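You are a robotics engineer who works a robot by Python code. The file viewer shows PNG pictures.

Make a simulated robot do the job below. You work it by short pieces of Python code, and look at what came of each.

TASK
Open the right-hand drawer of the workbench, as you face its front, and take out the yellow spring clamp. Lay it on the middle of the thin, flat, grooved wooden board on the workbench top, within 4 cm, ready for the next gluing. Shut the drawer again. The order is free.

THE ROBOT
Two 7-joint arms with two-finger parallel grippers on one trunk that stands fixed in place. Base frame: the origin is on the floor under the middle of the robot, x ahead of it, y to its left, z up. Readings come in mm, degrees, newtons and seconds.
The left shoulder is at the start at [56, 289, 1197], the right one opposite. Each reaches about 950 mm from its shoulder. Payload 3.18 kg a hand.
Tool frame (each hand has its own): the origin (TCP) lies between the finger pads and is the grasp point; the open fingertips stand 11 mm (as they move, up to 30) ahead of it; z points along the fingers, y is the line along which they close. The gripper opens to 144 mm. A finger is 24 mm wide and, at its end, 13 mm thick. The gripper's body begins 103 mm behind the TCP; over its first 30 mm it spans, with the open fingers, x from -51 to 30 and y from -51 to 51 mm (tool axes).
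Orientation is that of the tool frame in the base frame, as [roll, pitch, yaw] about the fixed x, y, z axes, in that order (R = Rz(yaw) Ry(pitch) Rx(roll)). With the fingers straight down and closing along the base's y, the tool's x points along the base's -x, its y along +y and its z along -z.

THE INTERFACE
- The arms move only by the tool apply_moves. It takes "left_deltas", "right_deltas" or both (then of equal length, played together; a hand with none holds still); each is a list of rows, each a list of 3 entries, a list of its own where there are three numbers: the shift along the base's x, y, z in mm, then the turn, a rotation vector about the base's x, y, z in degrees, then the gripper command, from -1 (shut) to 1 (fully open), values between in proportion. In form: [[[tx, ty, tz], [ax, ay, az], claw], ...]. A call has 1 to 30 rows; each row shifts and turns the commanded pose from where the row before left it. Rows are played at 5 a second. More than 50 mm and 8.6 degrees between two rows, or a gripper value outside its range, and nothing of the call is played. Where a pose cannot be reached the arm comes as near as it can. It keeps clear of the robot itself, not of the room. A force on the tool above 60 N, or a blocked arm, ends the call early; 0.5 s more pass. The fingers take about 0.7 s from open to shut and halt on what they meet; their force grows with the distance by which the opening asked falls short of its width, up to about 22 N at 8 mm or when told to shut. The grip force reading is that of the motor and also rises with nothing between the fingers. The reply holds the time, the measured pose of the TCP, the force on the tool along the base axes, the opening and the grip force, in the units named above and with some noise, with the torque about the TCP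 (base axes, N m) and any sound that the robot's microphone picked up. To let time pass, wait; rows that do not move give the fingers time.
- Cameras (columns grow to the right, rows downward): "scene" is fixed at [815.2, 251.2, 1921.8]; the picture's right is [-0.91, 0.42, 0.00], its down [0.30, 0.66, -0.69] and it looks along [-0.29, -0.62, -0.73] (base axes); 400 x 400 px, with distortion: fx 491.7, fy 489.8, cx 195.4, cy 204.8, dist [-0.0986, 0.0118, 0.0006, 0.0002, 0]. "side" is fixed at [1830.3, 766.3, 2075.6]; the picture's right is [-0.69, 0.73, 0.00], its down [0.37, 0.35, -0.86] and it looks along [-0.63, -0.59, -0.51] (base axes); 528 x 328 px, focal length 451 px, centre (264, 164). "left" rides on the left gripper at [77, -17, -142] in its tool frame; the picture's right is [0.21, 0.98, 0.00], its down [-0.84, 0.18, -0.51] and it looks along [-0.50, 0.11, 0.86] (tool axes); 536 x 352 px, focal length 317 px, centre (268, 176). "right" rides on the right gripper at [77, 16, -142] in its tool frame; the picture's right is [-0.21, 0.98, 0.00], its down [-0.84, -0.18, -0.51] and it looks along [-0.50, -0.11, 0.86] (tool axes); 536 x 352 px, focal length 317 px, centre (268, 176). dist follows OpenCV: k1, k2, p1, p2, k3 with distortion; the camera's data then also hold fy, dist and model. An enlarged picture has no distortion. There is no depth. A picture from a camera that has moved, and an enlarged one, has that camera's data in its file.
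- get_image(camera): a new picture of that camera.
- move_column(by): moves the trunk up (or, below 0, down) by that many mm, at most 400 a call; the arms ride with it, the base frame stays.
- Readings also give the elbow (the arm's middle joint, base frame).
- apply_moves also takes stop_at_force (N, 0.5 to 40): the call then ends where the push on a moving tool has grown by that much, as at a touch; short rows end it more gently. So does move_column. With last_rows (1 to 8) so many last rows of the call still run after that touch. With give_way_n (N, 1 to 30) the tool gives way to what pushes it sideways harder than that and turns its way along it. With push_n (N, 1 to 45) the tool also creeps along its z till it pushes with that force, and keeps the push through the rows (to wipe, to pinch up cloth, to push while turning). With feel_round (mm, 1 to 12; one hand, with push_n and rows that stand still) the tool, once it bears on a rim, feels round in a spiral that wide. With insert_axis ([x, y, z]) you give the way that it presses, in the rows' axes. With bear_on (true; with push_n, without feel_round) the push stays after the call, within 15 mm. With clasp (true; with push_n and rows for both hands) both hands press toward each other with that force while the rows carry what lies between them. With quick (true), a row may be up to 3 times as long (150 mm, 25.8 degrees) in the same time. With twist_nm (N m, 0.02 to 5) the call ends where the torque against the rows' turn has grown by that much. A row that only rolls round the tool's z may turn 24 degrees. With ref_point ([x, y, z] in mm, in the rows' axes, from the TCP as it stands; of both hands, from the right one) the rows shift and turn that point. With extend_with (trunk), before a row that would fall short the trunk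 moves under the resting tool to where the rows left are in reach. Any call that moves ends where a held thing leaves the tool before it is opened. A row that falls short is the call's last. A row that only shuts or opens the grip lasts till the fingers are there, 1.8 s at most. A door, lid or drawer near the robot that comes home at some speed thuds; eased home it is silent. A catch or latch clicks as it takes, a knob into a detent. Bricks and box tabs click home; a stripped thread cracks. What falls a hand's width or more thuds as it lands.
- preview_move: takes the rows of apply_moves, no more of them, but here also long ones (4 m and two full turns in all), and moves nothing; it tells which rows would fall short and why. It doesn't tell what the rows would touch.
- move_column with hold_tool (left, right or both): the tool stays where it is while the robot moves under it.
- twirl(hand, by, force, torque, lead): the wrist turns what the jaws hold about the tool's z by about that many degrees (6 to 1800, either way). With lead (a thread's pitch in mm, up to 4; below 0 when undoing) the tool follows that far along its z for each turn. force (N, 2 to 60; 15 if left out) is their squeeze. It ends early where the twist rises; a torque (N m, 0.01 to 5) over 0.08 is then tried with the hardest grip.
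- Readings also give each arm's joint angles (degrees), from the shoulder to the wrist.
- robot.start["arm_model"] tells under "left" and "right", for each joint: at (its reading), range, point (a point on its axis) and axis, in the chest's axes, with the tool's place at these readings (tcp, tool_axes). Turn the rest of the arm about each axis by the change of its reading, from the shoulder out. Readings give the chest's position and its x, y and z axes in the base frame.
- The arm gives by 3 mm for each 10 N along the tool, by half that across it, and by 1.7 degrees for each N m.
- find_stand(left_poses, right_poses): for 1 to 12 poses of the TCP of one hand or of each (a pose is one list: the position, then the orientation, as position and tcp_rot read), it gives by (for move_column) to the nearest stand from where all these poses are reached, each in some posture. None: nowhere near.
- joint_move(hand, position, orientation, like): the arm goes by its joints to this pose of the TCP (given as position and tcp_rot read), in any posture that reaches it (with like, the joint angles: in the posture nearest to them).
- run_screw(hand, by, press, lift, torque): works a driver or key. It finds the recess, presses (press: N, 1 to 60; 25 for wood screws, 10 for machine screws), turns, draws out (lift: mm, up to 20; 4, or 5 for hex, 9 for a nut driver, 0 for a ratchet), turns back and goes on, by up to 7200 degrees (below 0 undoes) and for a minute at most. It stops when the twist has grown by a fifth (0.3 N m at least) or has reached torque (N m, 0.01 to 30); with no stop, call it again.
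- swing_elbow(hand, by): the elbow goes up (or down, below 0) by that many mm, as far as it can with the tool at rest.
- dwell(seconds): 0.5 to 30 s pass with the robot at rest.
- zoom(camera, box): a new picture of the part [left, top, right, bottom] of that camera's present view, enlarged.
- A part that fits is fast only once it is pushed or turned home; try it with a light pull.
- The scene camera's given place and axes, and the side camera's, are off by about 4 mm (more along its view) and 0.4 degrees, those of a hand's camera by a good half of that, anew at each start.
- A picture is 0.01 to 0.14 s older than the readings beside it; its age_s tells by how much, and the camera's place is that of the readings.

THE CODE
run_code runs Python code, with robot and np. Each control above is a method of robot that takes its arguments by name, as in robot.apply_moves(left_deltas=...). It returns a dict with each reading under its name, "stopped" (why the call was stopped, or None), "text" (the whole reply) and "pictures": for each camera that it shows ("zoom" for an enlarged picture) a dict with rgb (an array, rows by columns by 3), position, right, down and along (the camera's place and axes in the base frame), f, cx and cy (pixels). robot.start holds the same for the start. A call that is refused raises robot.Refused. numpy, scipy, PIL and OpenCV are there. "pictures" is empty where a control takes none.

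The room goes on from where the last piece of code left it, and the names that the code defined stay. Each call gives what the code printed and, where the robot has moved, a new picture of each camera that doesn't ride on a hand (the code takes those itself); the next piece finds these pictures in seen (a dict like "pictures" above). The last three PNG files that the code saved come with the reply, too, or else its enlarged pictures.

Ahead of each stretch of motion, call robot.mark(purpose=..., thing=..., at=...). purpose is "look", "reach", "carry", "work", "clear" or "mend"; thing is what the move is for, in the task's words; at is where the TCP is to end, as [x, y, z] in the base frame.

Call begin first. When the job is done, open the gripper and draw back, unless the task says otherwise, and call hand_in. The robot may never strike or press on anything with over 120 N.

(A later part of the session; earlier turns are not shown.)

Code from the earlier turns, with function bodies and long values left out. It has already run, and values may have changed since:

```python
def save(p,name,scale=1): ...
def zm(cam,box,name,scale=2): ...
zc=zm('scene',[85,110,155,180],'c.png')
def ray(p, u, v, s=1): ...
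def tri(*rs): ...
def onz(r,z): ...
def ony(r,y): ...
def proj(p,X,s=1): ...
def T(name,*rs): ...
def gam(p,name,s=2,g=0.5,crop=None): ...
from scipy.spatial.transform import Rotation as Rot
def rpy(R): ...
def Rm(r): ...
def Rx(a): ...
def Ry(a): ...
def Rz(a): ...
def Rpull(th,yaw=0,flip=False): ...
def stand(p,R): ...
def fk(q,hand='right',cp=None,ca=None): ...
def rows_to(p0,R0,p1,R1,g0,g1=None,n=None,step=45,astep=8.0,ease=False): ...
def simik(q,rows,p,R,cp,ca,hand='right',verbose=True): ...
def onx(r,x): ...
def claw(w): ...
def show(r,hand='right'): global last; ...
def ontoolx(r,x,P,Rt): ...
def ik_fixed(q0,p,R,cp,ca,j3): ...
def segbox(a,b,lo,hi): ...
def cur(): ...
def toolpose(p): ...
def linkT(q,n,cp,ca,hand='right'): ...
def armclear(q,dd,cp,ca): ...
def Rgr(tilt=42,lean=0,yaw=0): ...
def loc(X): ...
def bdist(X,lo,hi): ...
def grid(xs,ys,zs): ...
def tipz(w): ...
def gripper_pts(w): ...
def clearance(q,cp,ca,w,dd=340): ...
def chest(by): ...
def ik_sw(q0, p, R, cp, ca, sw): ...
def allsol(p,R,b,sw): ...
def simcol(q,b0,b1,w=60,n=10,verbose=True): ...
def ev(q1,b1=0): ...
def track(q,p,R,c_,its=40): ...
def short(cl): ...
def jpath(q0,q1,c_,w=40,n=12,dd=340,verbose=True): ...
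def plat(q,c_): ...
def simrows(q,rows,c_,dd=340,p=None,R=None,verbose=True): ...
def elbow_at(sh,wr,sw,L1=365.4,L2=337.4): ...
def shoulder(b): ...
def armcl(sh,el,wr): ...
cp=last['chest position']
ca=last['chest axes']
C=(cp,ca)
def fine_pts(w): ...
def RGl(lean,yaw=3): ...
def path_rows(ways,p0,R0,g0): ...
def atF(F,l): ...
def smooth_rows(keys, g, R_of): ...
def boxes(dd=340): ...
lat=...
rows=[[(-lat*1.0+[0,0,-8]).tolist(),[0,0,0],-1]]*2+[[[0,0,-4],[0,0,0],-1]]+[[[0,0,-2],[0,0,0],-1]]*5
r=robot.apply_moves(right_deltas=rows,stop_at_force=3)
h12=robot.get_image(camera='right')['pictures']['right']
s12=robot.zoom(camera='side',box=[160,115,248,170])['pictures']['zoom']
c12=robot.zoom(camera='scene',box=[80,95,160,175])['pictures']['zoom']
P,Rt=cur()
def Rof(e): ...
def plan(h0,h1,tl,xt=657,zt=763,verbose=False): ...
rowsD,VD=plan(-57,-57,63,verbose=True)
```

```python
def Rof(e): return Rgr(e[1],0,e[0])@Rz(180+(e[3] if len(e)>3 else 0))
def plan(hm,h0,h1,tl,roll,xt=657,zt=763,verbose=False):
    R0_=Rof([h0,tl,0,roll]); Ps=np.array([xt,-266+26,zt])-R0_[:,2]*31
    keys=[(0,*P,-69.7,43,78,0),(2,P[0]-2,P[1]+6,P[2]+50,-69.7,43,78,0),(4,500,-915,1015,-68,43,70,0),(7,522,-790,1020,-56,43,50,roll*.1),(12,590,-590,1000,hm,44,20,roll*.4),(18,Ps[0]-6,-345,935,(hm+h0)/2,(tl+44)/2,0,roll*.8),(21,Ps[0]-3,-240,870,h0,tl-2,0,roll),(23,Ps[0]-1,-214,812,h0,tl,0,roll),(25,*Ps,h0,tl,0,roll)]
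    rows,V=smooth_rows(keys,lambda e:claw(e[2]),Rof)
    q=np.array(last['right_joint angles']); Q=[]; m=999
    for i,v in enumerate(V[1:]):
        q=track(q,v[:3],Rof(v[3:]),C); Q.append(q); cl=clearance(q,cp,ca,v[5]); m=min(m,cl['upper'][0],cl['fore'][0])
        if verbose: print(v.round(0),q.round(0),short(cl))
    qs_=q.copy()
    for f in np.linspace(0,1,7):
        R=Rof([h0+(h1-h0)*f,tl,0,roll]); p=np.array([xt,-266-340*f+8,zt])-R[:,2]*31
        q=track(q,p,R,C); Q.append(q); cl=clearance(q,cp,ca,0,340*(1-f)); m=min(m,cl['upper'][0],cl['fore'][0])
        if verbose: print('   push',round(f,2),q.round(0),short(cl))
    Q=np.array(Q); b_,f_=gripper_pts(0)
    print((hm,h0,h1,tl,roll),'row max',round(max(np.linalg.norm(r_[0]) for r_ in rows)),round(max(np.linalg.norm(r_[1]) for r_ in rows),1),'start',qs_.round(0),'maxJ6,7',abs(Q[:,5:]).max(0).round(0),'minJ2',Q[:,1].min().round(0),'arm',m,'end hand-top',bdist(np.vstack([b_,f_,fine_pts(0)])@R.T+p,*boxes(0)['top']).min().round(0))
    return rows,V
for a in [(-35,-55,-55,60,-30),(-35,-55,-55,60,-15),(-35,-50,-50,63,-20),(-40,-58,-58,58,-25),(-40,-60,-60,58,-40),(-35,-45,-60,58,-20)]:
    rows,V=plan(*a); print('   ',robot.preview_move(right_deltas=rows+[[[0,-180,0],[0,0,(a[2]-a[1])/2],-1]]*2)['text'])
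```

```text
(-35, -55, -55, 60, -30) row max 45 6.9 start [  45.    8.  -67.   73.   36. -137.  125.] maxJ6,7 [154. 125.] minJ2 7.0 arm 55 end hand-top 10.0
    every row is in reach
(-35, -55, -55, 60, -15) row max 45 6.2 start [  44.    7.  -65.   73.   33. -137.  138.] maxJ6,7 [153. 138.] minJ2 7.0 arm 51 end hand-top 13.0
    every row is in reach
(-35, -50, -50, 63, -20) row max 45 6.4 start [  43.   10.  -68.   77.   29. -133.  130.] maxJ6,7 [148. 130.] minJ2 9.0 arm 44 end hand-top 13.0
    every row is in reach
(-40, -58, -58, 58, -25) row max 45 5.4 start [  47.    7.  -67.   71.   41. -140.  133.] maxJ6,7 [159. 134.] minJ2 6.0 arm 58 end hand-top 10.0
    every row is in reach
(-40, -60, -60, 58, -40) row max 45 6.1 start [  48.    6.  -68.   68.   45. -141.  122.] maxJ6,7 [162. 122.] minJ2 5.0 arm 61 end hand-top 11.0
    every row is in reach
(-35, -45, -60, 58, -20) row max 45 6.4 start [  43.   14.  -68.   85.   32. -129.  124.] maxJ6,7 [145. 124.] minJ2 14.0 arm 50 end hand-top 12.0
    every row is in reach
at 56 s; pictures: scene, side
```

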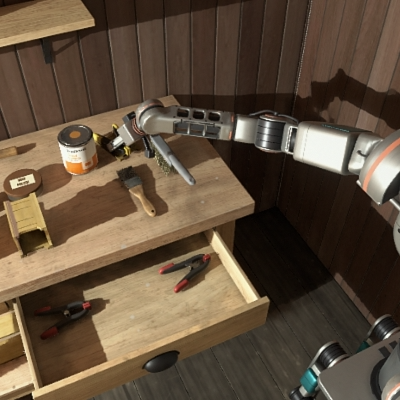

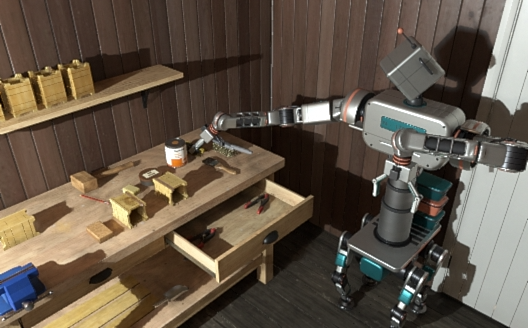

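```python
H0,H1,TL,ROLL=-52,-72,63,-15
rowsD,VD=plan(-35,H0,H1,TL,ROLL,verbose=True)
print(robot.preview_move(right_deltas=rowsD+[[[0,-180,0],[0,0,(H1-H0)/2],-1]]*2)['text'])
robot.mark(purpose='clear',thing='yellow spring clamp',at=VD[4,:3].round(0).tolist())
r=robot.apply_moves(right_deltas=[[[0,0,0],[0,0,0],claw(78)]]+rowsD[:4]); show(r)
s13=robot.zoom(camera='side',box=[160,115,248,170])['pictures']['zoom']; gam(s13,'b.png',2,0.7)
c13=robot.zoom(camera='scene',box=[80,95,160,175])['pictures']['zoom']; gam(c13,'a.png',2.2,0.7)
h13=robot.get_image(camera='right')['pictures']['right']; gam(h13,'r.png',2,0.8)
```

```text
[ 508. -970.  943.  -70.   43.   78.    0.] [ 39.  67. -14.  52.  53. -77.  66.] upper:165(top) fore:109(bhandle) wrist:90(bhandle) body:33(bhandle) fing:26(brush)
[ 506. -966.  968.  -70.   43.   78.    0.] [ 39.  69. -13.  55.  55. -81.  68.] upper:173(top) fore:129(bhandle) wrist:112(bhandle) body:49(bhandle) fing:38(tin)
[ 503. -947.  997.  -69.   43.   75.    0.] [ 36.  72. -11.  63.  59. -87.  72.] upper:187(top) fore:152(bhandle) wrist:137(bhandle) body:73(bhandle) fing:44(tin)
[ 500. -915. 1015.  -68.   43.   70.    0.] [ 29.  75.  -8.  72.  65. -92.  79.] upper:206(top) fore:170(bhandle) wrist:154(bhandle) body:90(bhandle) fing:49(tin)
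[ 504. -878. 1018.  -65.   43.   64.   -0.] [ 20.  79.  -5.  81.  69. -93.  85.] upper:227(top) fore:178(bhandle) wrist:156(bhandle) body:92(bhandle) fing:52(tin)
[ 5.120e+02 -8.340e+02  1.019e+03 -6.100e+01  4.300e+01  5.700e+01
 -1.000e+00] [ 12.  83.  -2.  89.  73. -91.  88.] upper:251(top) fore:186(bhandle) wrist:158(bhandle) body:93(bhandle) fing:73(brush)
[ 522. -790. 1020.  -56.   43.   50.   -2.] [  6.  86.   1.  96.  75. -90.  90.] upper:264(top) fore:190(bhandle) wrist:158(bhandle) body:94(bhandle) fing:86(brush)
[ 533. -749. 1019.  -51.   43.   44.   -2.] [  9.  85.  -2. 101.  75. -91.  90.] upper:259(top) fore:190(bhandle) wrist:158(bhandle) body:99(bhandle) fing:96(bhandle)
[ 548. -710. 1016.  -46.   43.   37.   -3.] [ 15.  81.  -5. 105.  74. -94.  87.] upper:237(top) fore:186(bhandle) wrist:160(bhandle) body:109(bhandle) fing:106(top)
[ 564. -670. 1011.  -40.   43.   31.   -4.] [ 20.  77.  -9. 108.  73. -96.  85.] upper:210(top) fore:180(bhandle) wrist:165(bhandle) body:121(bhandle) fing:101(top)
[ 578. -630. 1006.  -37.   44.   25.   -5.] [  25.   72.  -12.  111.   71. -100.   83.] upper:182(top) fore:171(bhandle) wrist:176(bhandle) body:128(bhandle) fing:96(top)
[ 590. -590. 1000.  -35.   44.   20.   -6.] [  29.   67.  -17.  113.   70. -106.   86.] upper:152(top) fore:159(top) wrist:193(bhandle) body:145(bhandle) fing:90(top)
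[ 600. -549.  993.  -35.   45.   16.   -7.] [  34.   61.  -21.  115.   68. -113.   91.] upper:122(top) fore:129(top) wrist:218(bhandle) body:170(bhandle) fing:87(top)
[ 609. -507.  985.  -36.   46.   11.   -8.] [  37.   55.  -26.  116.   66. -120.   97.] upper:95(top) fore:102(top) wrist:233(top) body:179(top) fing:90(top)
[ 618. -465.  974.  -38.   48.    7.   -9.] [  39.   48.  -31.  116.   62. -127.  103.] upper:74(top) fore:81(top) wrist:237(front) body:164(front) fing:111(top)
[ 625. -424.  963.  -40.   49.    3.  -10.] [  41.   42.  -35.  115.   58. -134.  108.] upper:66(top) fore:73(top) wrist:214(front) body:143(front) fing:141(top)
[ 631. -383.  949.  -42.   51.    1.  -11.] [  41.   35.  -39.  113.   54. -139.  113.] upper:73(top) fore:80(top) wrist:195(front) body:129(front) fing:120(front)
[ 634. -345.  935.  -44.   54.    0.  -12.] [  41.   28.  -43.  110.   49. -143.  117.] upper:92(top) fore:99(top) wrist:181(front) body:119(front) fing:89(front)
[ 635. -305.  917.  -47.   56.    0.  -13.] [  41.   22.  -47.  105.   44. -147.  122.] upper:91(side) fore:91(front) wrist:175(front) body:125(front) fing:64(front)
[ 636. -267.  895.  -50.   59.    0.  -14.] [  41.   15.  -51.   97.   38. -150.  127.] upper:64(front) fore:66(front) wrist:178(front) body:126(front) fing:46(front)
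[ 637. -240.  870.  -52.   61.    0.  -15.] [  41.   11.  -55.   90.   35. -148.  131.] upper:53(front) fore:58(front) wrist:182(front) body:125(front) fing:36(front)
[ 638. -222.  840.  -52.   62.    0.  -15.] [  42.    9.  -59.   85.   32. -144.  133.] upper:51(front) fore:55(front) wrist:180(front) body:124(front) fing:32(cup)
[ 639. -214.  812.  -52.   63.    0.  -15.] [  42.    8.  -63.   80.   30. -140.  135.] upper:50(front) fore:52(front) wrist:177(front) body:124(front) fing:22(cup)
[ 640. -215.  792.  -52.   63.    0.  -15.] [  42.    8.  -65.   77.   30. -137.  136.] upper:50(front) fore:50(front) wrist:167(cup) body:119(front) fing:17(cup)
[ 640. -218.  777.  -52.   63.    0.  -15.] [  43.    8.  -67.   75.   29. -134.  136.] upper:50(front) fore:47(front) wrist:158(cup) body:112(front) fing:14(cup)
   push 0.0 [  42.   11.  -67.   77.   29. -134.  136.] upper:52(front) fore:44(front) wrist:143(cup) body:95(front) fing:0(cup)
   push 0.17 [  42.   16.  -65.   79.   30. -133.  135.] upper:56(front) fore:51(front) wrist:145(cup) body:101(front) fing:0(cup)
   push 0.33 [  42.   21.  -63.   80.   31. -131.  135.] upper:64(front) fore:64(front) wrist:148(cup) body:105(cup) fing:0(cup)
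   push 0.5 [  42.   26.  -62.   80.   32. -128.  134.] upper:80(front) fore:82(front) wrist:150(cup) body:107(cup) fing:0(cup)
   push 0.67 [  43.   31.  -61.   78.   33. -124.  133.] upper:89(top) fore:96(top) wrist:153(cup) body:109(cup) fing:0(cup)
   push 0.83 [  44.   34.  -61.   75.   33. -119.  131.] upper:81(top) fore:88(top) wrist:156(cup) body:112(cup) fing:0(cup)
   push 1.0 [  46.   37.  -62.   70.   33. -113.  129.] upper:80(top) fore:87(top) wrist:116(top) body:59(top) fing:0(cup)
(-35, -52, -72, 63, -15) row max 45 6.2 start [  43.    8.  -67.   75.   29. -134.  136.] maxJ6,7 [150. 136.] minJ2 8.0 arm 44 end hand-top 23.0
every row is in reach
t 58.4 stopped None
  position [500.6, -914.2, 1013.8]
  tcp_rot [180.0, 42.9, 111.6]
  contact_force [0.2, -0.9, 0.9]
  torque [-0.02, 0.03, 0.02]
  grip_width 69.6
  finger_force 0.0
  joint angles [28.7, 74.5, -7.2, 72.3, 63.9, -92.9, 79.8]
  elbow [131.2, -639.0, 1119.6]
  chest [37.0, -0.2, 1197.7] [0.9995, 0.0, -0.0302] [-278.0, 92.0]
  extra {"right joints allow a turn about the tool's z of": [190.0, -250.0]}
at 58 s; pictures: scene, side, b.png, a.png, r.png
```

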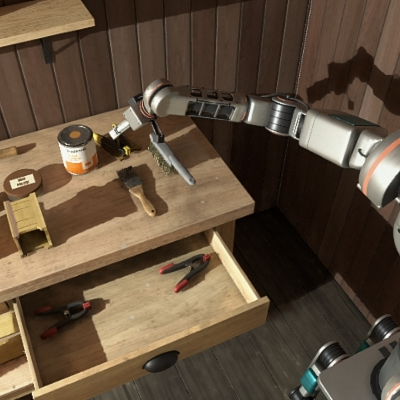

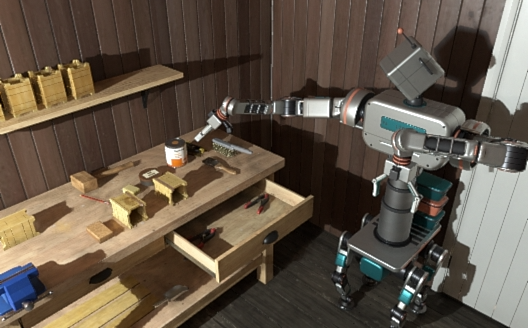

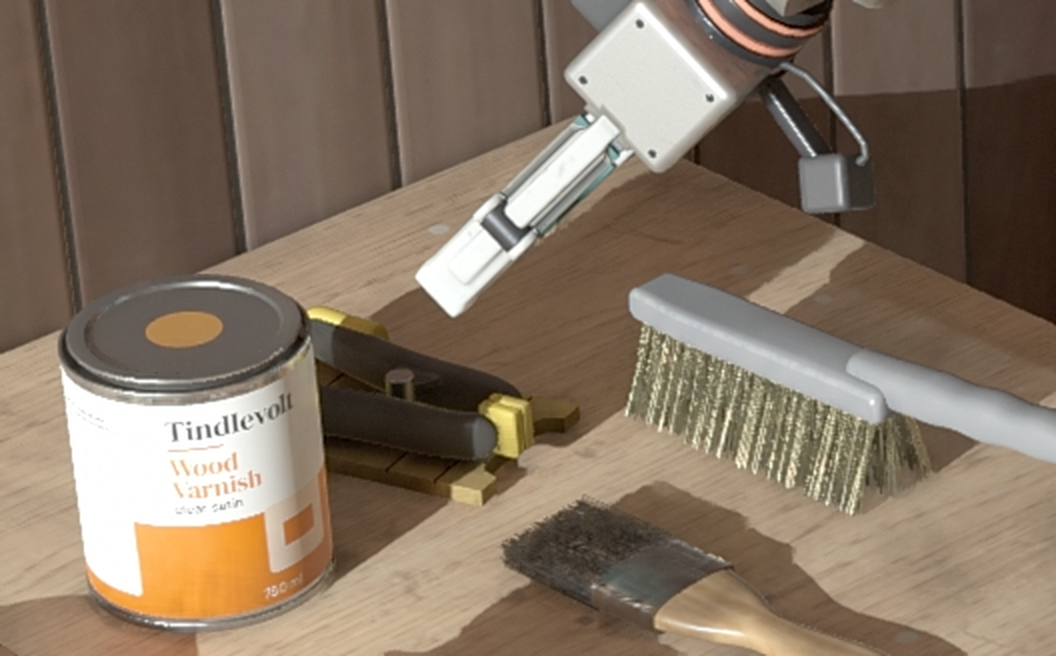

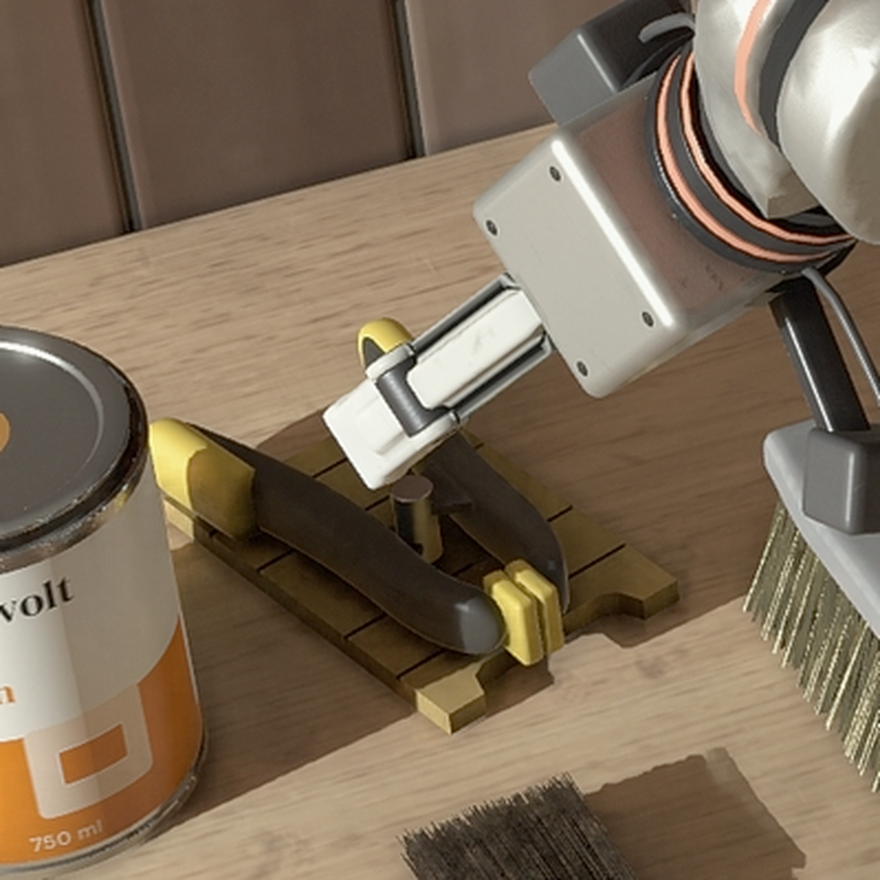

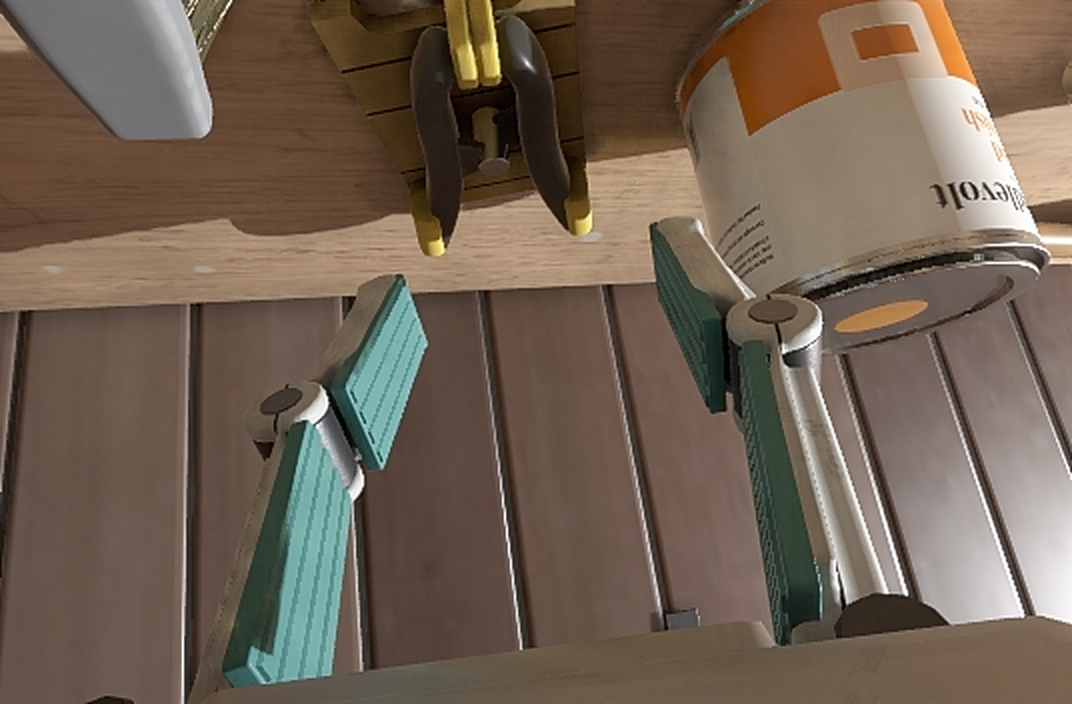

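```python
rows=[[list(a),b,c] for a,b,c in rowsD[4:]]
for r_ in rows[-5:]: r_[0]=(np.array(r_[0])+[1.2,0,-1]).tolist()
Pc=VD[-1,:3]+[6,0,-5]; Rc=Rof(VD[-1,3:])
robot.mark(purpose='reach',thing='right-hand drawer',at=Pc.round(0).tolist())
r=robot.apply_moves(right_deltas=rows); show(r); print(Pc,rpy(Rc)); print(short(clearance(r['right_joint angles'],cp,ca,0)))
h14=robot.get_image(camera='right')['pictures']['right']; gam(h14,'r.png',2,0.7)
s14=robot.zoom(camera='side',box=[230,160,390,270])['pictures']['zoom']; gam(s14,'b.png',2,0.8)
c14=robot.zoom(camera='scene',box=[85,110,155,180])['pictures']['zoom']; gam(c14,'a.png',2,0.8)
```

```text
t 63.1 stopped None
  position [647.0, -217.6, 770.9]
  tcp_rot [-153.2, 59.8, 157.9]
  contact_force [0.1, -0.6, -0.1]
  torque [-0.02, 0.0, 0.0]
  grip_width 0.0
  finger_force 18.1
  joint angles [42.6, 7.1, -66.2, 71.7, 26.5, -131.5, 135.0]
  elbow [306.3, -306.1, 931.7]
  chest [35.4, 0.3, 1199.0] [0.9996, 0.0, -0.0297] [-278.0, 92.0]
  extra {"right joints allow a turn about the tool's z of": [60.0, -340.0]}
[ 645.99468987 -218.2341956   772.07370549] [-153.07, 59.39, 158.55]
upper:50(front) fore:48(front) wrist:153(cup) body:106(cup) fing:13(cup)
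at 63 s; pictures: scene, side, r.png, b.png, a.png
```

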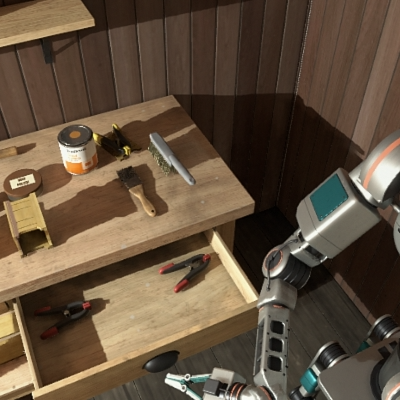

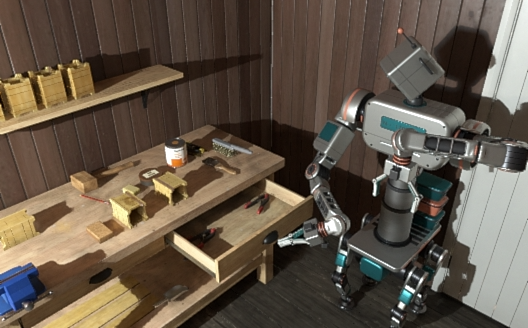

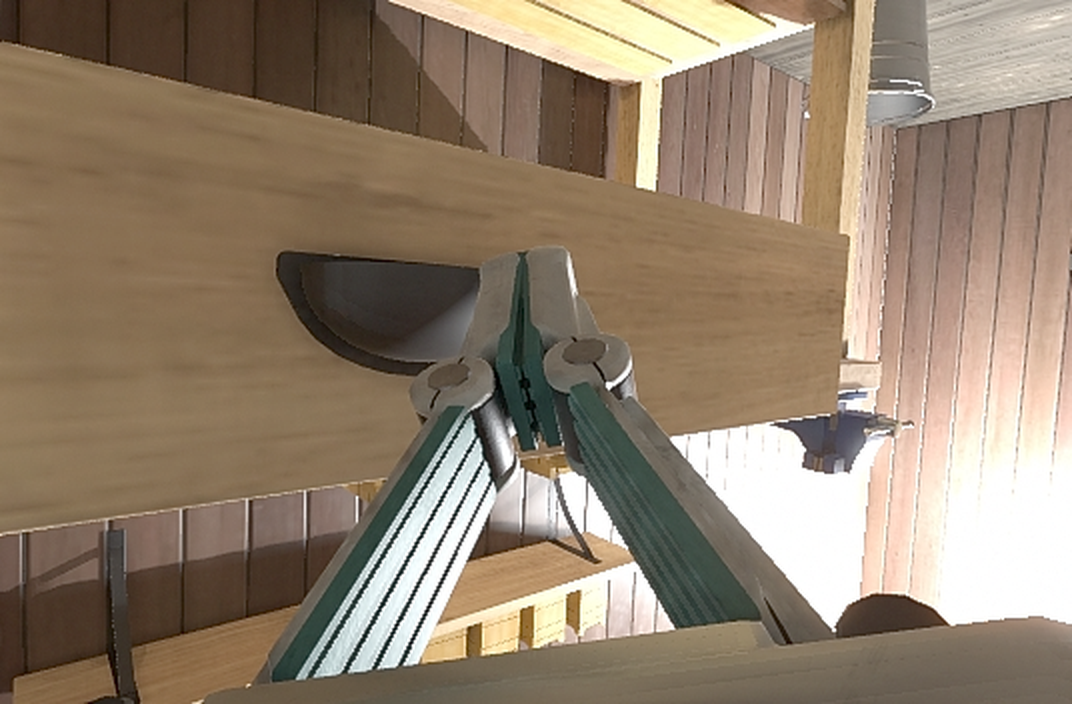

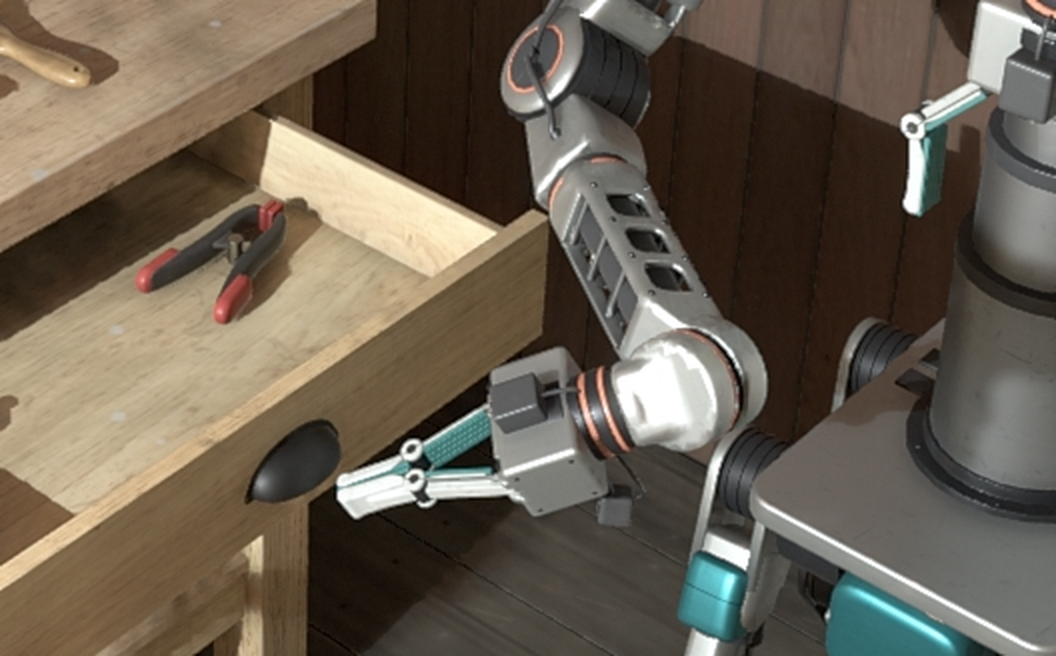

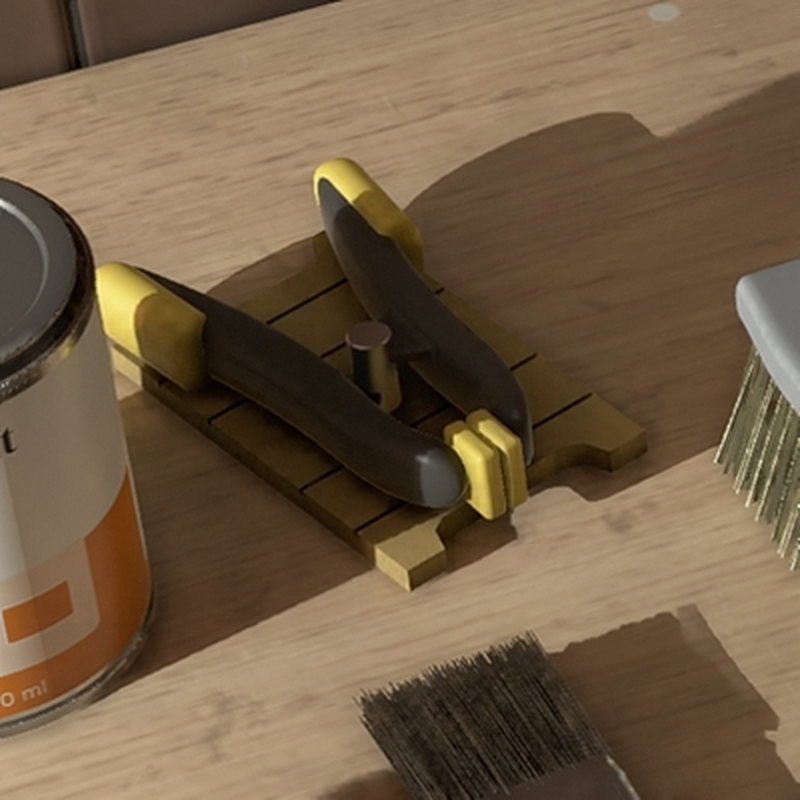

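```python
tip0=Pc+Rc[:,2]*31
steps=[6,7,7,9,13,18,22,24,24,24,24,24,24,24,24,22,18,14,10]; cum=np.cumsum(steps); print(tip0,cum[-1])
rows=[];p_,R_=Pc.copy(),Rc.copy()
for s in cum:
    f=s/cum[-1]; R=Rof([H0+(H1-H0)*f,TL,0,ROLL]); p=tip0+[0,-s,0]-R[:,2]*31
    rows.append([(p-p_).tolist(),Rot.from_matrix(R@R_.T).as_rotvec(degrees=True).tolist(),-1]); p_,R_=p,R
print(robot.preview_move(right_deltas=rows+[[[0,-40,0],[0,0,0],-1]])['text'])
robot.mark(purpose='work',thing='right-hand drawer',at=(p_+[0,-24,0]).round(0).tolist())
r=robot.apply_moves(right_deltas=rows); show(r)
Pc,Rc=p_,R_
if r['stopped'] is None and np.linalg.norm(r['right_contact_force'])<15:
    r=robot.apply_moves(right_deltas=[[[0,-4,0],[0,0,0],-1]]*4+[[[0,-2.5,0],[0,0,0],-1]]*9,stop_at_force=12); show(r); print(r['text'])
za2=zm('scene',[80,215,170,305],'a.png')
ze2=zm('side',[230,140,318,195],'c.png')
zb2=zm('side',[130,190,250,265],'b.png')
```

```text
[ 663. -240.  758.] 338
every row is in reach
t 67.3 stopped None
  position [656.0, -548.4, 772.7]
  tcp_rot [-153.9, 59.5, 137.6]
  contact_force [-2.3, 5.0, -0.8]
  torque [0.02, 0.02, -0.06]
  grip_width 0.0
  finger_force 17.4
  joint angles [46.2, 33.3, -61.1, 67.3, 32.0, -113.8, 129.7]
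  elbow [293.4, -466.9, 980.4]
  chest [35.2, 0.7, 1199.3] [0.9996, 0.0, -0.0293] [-278.0, 92.0]
  extra {"right joints allow a turn about the tool's z of": [90.0, -320.0]}
t 70.5 stopped stopped in row 13 (right hand): the force on the tool changed by as much as was asked; the commanded pose now lies on the row's line, as far along as the tool got
  position [654.7, -577.8, 772.2]
  tcp_rot [-153.5, 59.8, 137.8]
  contact_force [0.5, 2.6, 2.1]
  torque [-0.02, -0.01, 0.02]
  grip_width 0.0
  finger_force 17.5
  joint angles [46.1, 35.7, -60.9, 66.3, 30.4, -109.2, 127.1]
  elbow [287.3, -479.7, 984.8]
  chest [35.3, 0.7, 1199.3] [0.9996, -0.0001, -0.0293] [-279.0, 91.0]
  extra {"right joints allow a turn about the tool's z of": [90.0, -320.0], 'heard': 'click', 'stopped in row 13 (right hand)': "the force on the tool changed by as much as was asked; the commanded pose now lies on the row's line, as far along as the tool got"}
time: 70.5
left_position: [488.3, 179.7, 1103.4]
left_tcp_rot: [-179.9, 0.1, -179.8]
left_contact_force: [-0.3, 0.3, -1.5]
left_torque: [-0.03, -0.04, 0.0]
left_grip_width: 143.9
left_finger_force: 0.1
left_joint angles: [120.0, 36.4, -100.8, 105.9, -101.8, 109.5, -147.8]
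left_elbow: [331.1, 479.2, 1339.7]
right_position: [654.7, -577.8, 772.2]
right_tcp_rot: [-153.5, 59.8, 137.8]
right_contact_force: [0.5, 2.6, 2.1]
right_torque: [-0.02, -0.01, 0.02]
right_grip_width: 0.0
right_finger_force: 17.5
right_joint angles: [46.1, 35.7, -60.9, 66.3, 30.4, -109.2, 127.1]
right_elbow: [287.3, -479.7, 984.8]
right joints allow a turn about the tool's z of: [90.0, -320.0]
trunk travel left (down, up): [-279.0, 91.0]
chest position: [35.3, 0.7, 1199.3]
chest axes: [[0.9996, -0.0001, -0.0293], [0.0001, 1.0, -0.0004], [0.0293, 0.0004, 0.9996]]
heard: click
stopped in row 13 (right hand): the force on the tool changed by as much as was asked; the commanded pose now lies on the row's line, as far along as the tool got
at 71 s; pictures: scene, side, a.png, c.png, b.png
```

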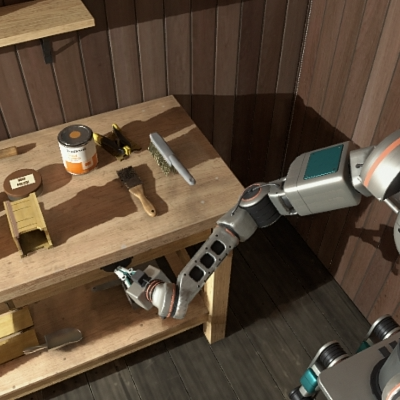

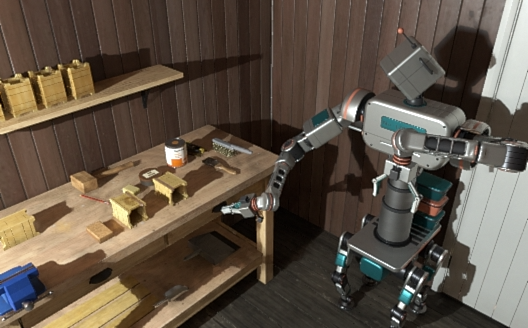

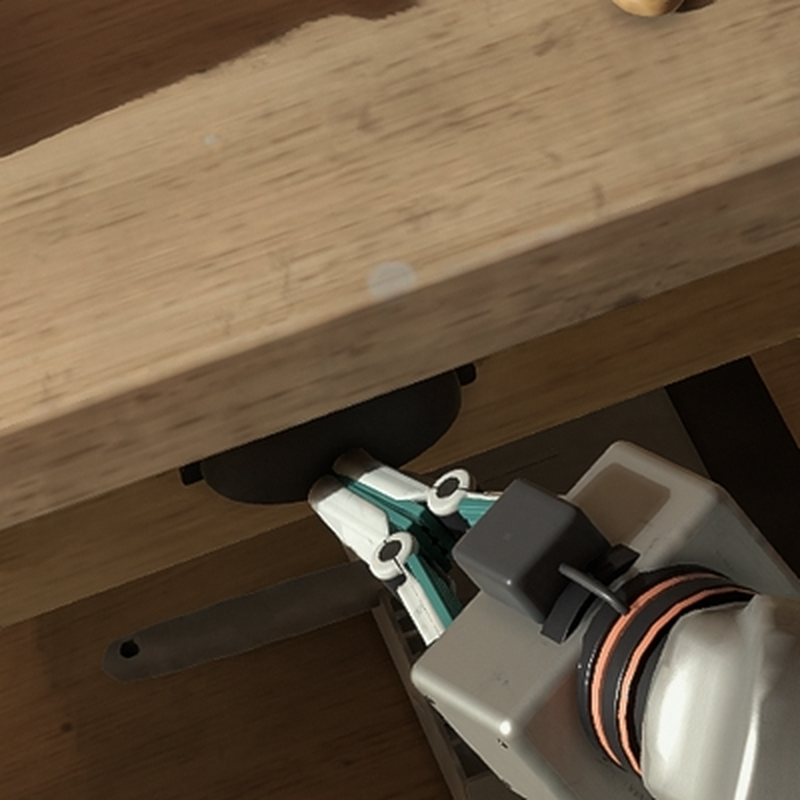

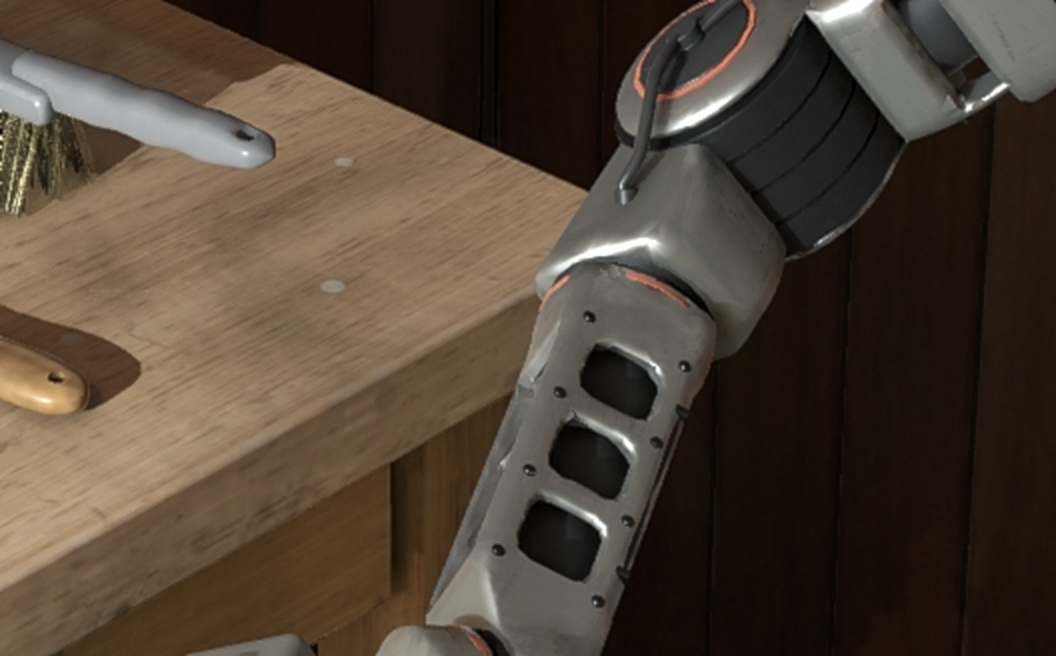

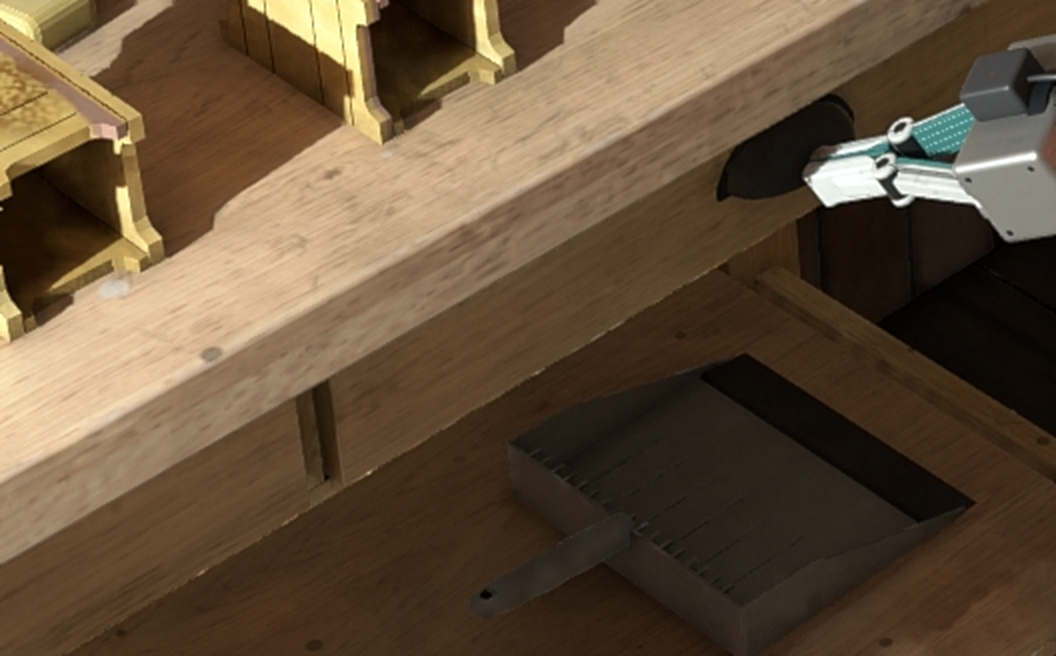

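```python
rows=[[[-4,18,2],[0,0,0],-1],[[-10,38,8],[0,0,0],-0.8],[[-11,40,16],[0,0,0],-0.2],[[-9,34,18],[0,0,0],0.5],[[-5,18,12],[0,0,0],1]]
simrows(np.array(last['right_joint angles']),rows,C,dd=0)
P,Rt=cur()
robot.mark(purpose='clear',thing='right-hand drawer',at=(P+np.sum([r_[0] for r_ in rows],0)).round(0).tolist())
r=robot.apply_moves(right_deltas=rows); show(r)
za3=zm('scene',[80,215,170,305],'a.png')
cF=robot.zoom(camera='scene',box=[85,110,155,180])['pictures']['zoom']; gam(cF,'b.png',2,0.8)
sF=zm('side',[0,110,320,328],'c.png')
pin,e=tri(ray(c14,368,335,2),ray(s13,400,376,2)); print('pin',pin,e)
corners=np.array([onz(ray(zc,*uv,2),885.5) for uv in [(408,570),(646,431),(347,219),(111,345)]]); print('board middle',corners.mean(0))
print('pin in scene view',onz(ray(c14,368,335,2),911), 'offset',np.linalg.norm(onz(ray(c14,368,335,2),911)[:2]-corners.mean(0)[:2]))
```

```text
[ 651. -560.  771.] [  45.   35.  -60.   69.   31. -113.  129.] [ 284. -474.  979.] 69 upper:82(top) fore:89(top) wrist:128(top) body:71(top) fing:9(cup)
[ 641. -522.  779.] [  43.   33.  -57.   73.   33. -121.  132.] [ 282. -463.  967.] 64 upper:82(top) fore:89(top) wrist:166(top) body:109(top) fing:44(cup)
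[ 630. -482.  795.] [  41.   30.  -54.   79.   35. -131.  136.] [ 278. -447.  954.] 58 upper:87(top) fore:94(top) wrist:206(top) body:149(top) fing:55(top)
[ 621. -448.  813.] [  39.   26.  -50.   83.   36. -140.  138.] [ 276. -429.  940.] 52 upper:98(top) fore:105(top) wrist:241(top) body:185(top) fing:78(top)
[ 616. -430.  825.] [  38.   24.  -48.   85.   36. -145.  139.] [ 275. -416.  933.] 48 upper:107(top) fore:114(top) wrist:260(top) body:204(top) fing:98(top)
t 72.1 stopped None
  position [615.3, -430.7, 827.7]
  tcp_rot [-153.1, 59.3, 138.1]
  contact_force [0.8, 0.2, -0.6]
  torque [0.02, -0.01, 0.03]
  grip_width 143.8
  finger_force 0.1
  joint angles [37.6, 23.8, -47.1, 84.9, 36.7, -146.1, 138.8]
  elbow [272.4, -415.2, 932.1]
  chest [35.4, 0.2, 1199.4] [0.9996, 0.0, -0.0293] [-279.0, 91.0]
  extra {"right joints allow a turn about the tool's z of": [90.0, -340.0]}
pin [ 523.1 -991.9  911.4] [1.9, 1.9]
board middle [  521.225 -1002.275   885.5  ]
pin in scene view [ 523.  -995.3  911. ] offset 7.197308524719517
at 72 s; pictures: scene, side, a.png, b.png, c.png
```

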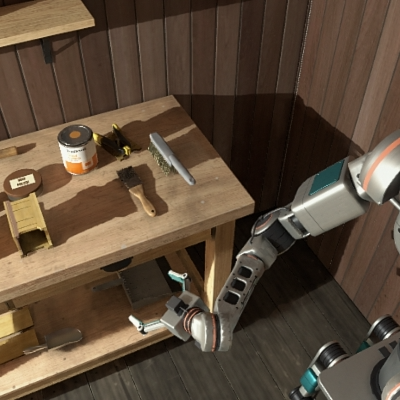

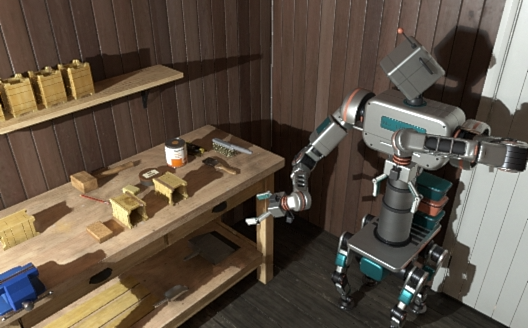

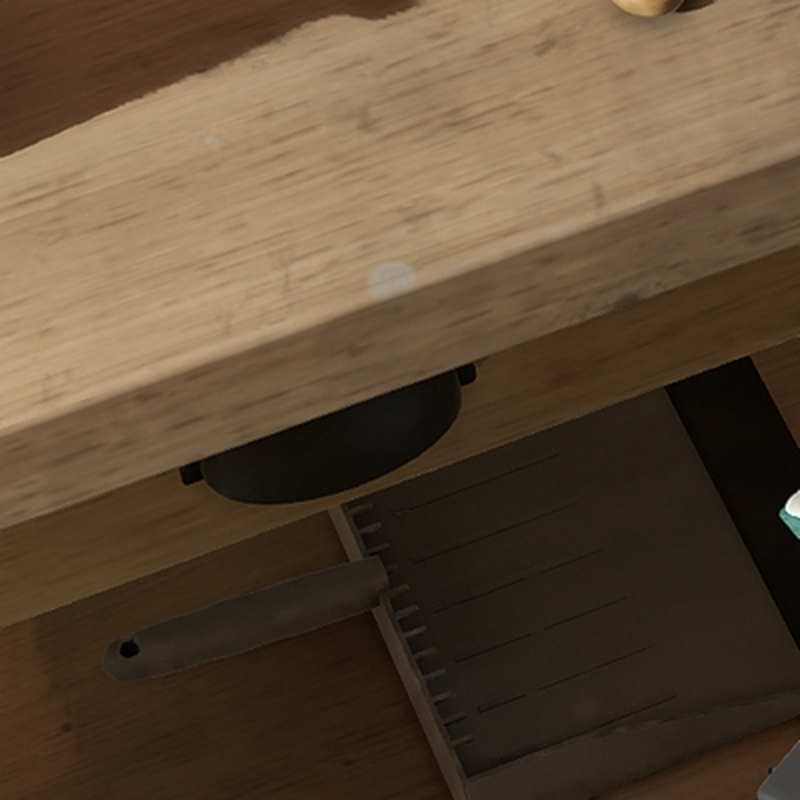

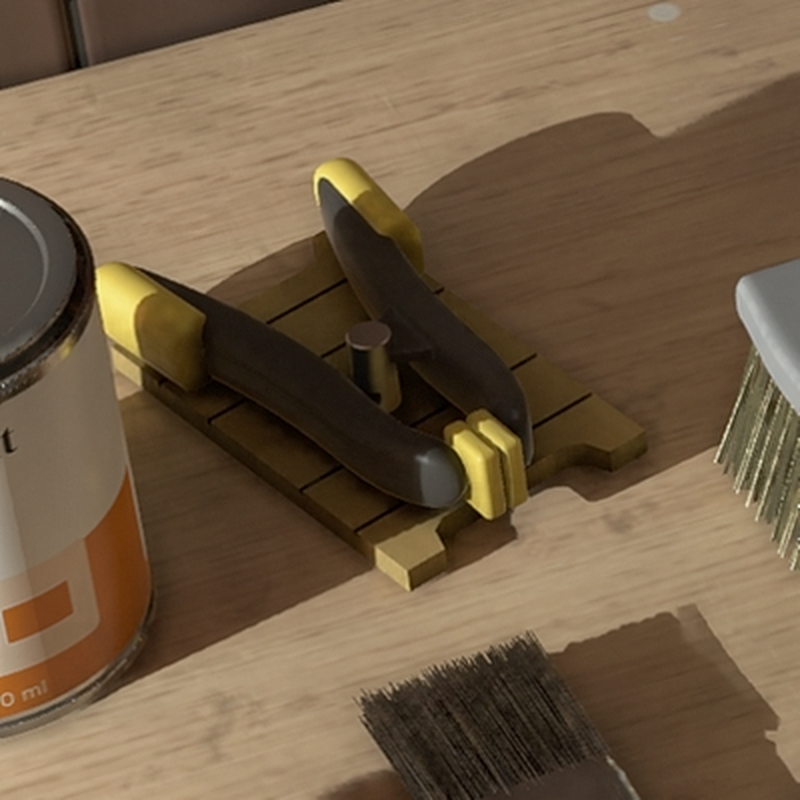

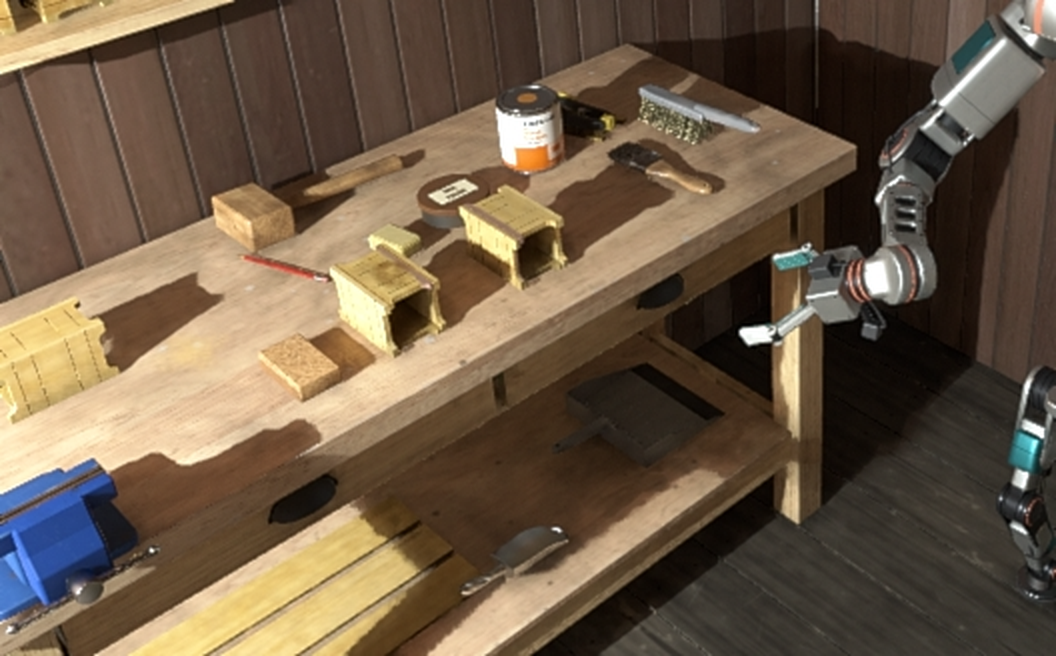

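Request:
hand_in()

```text
Handed in.
```

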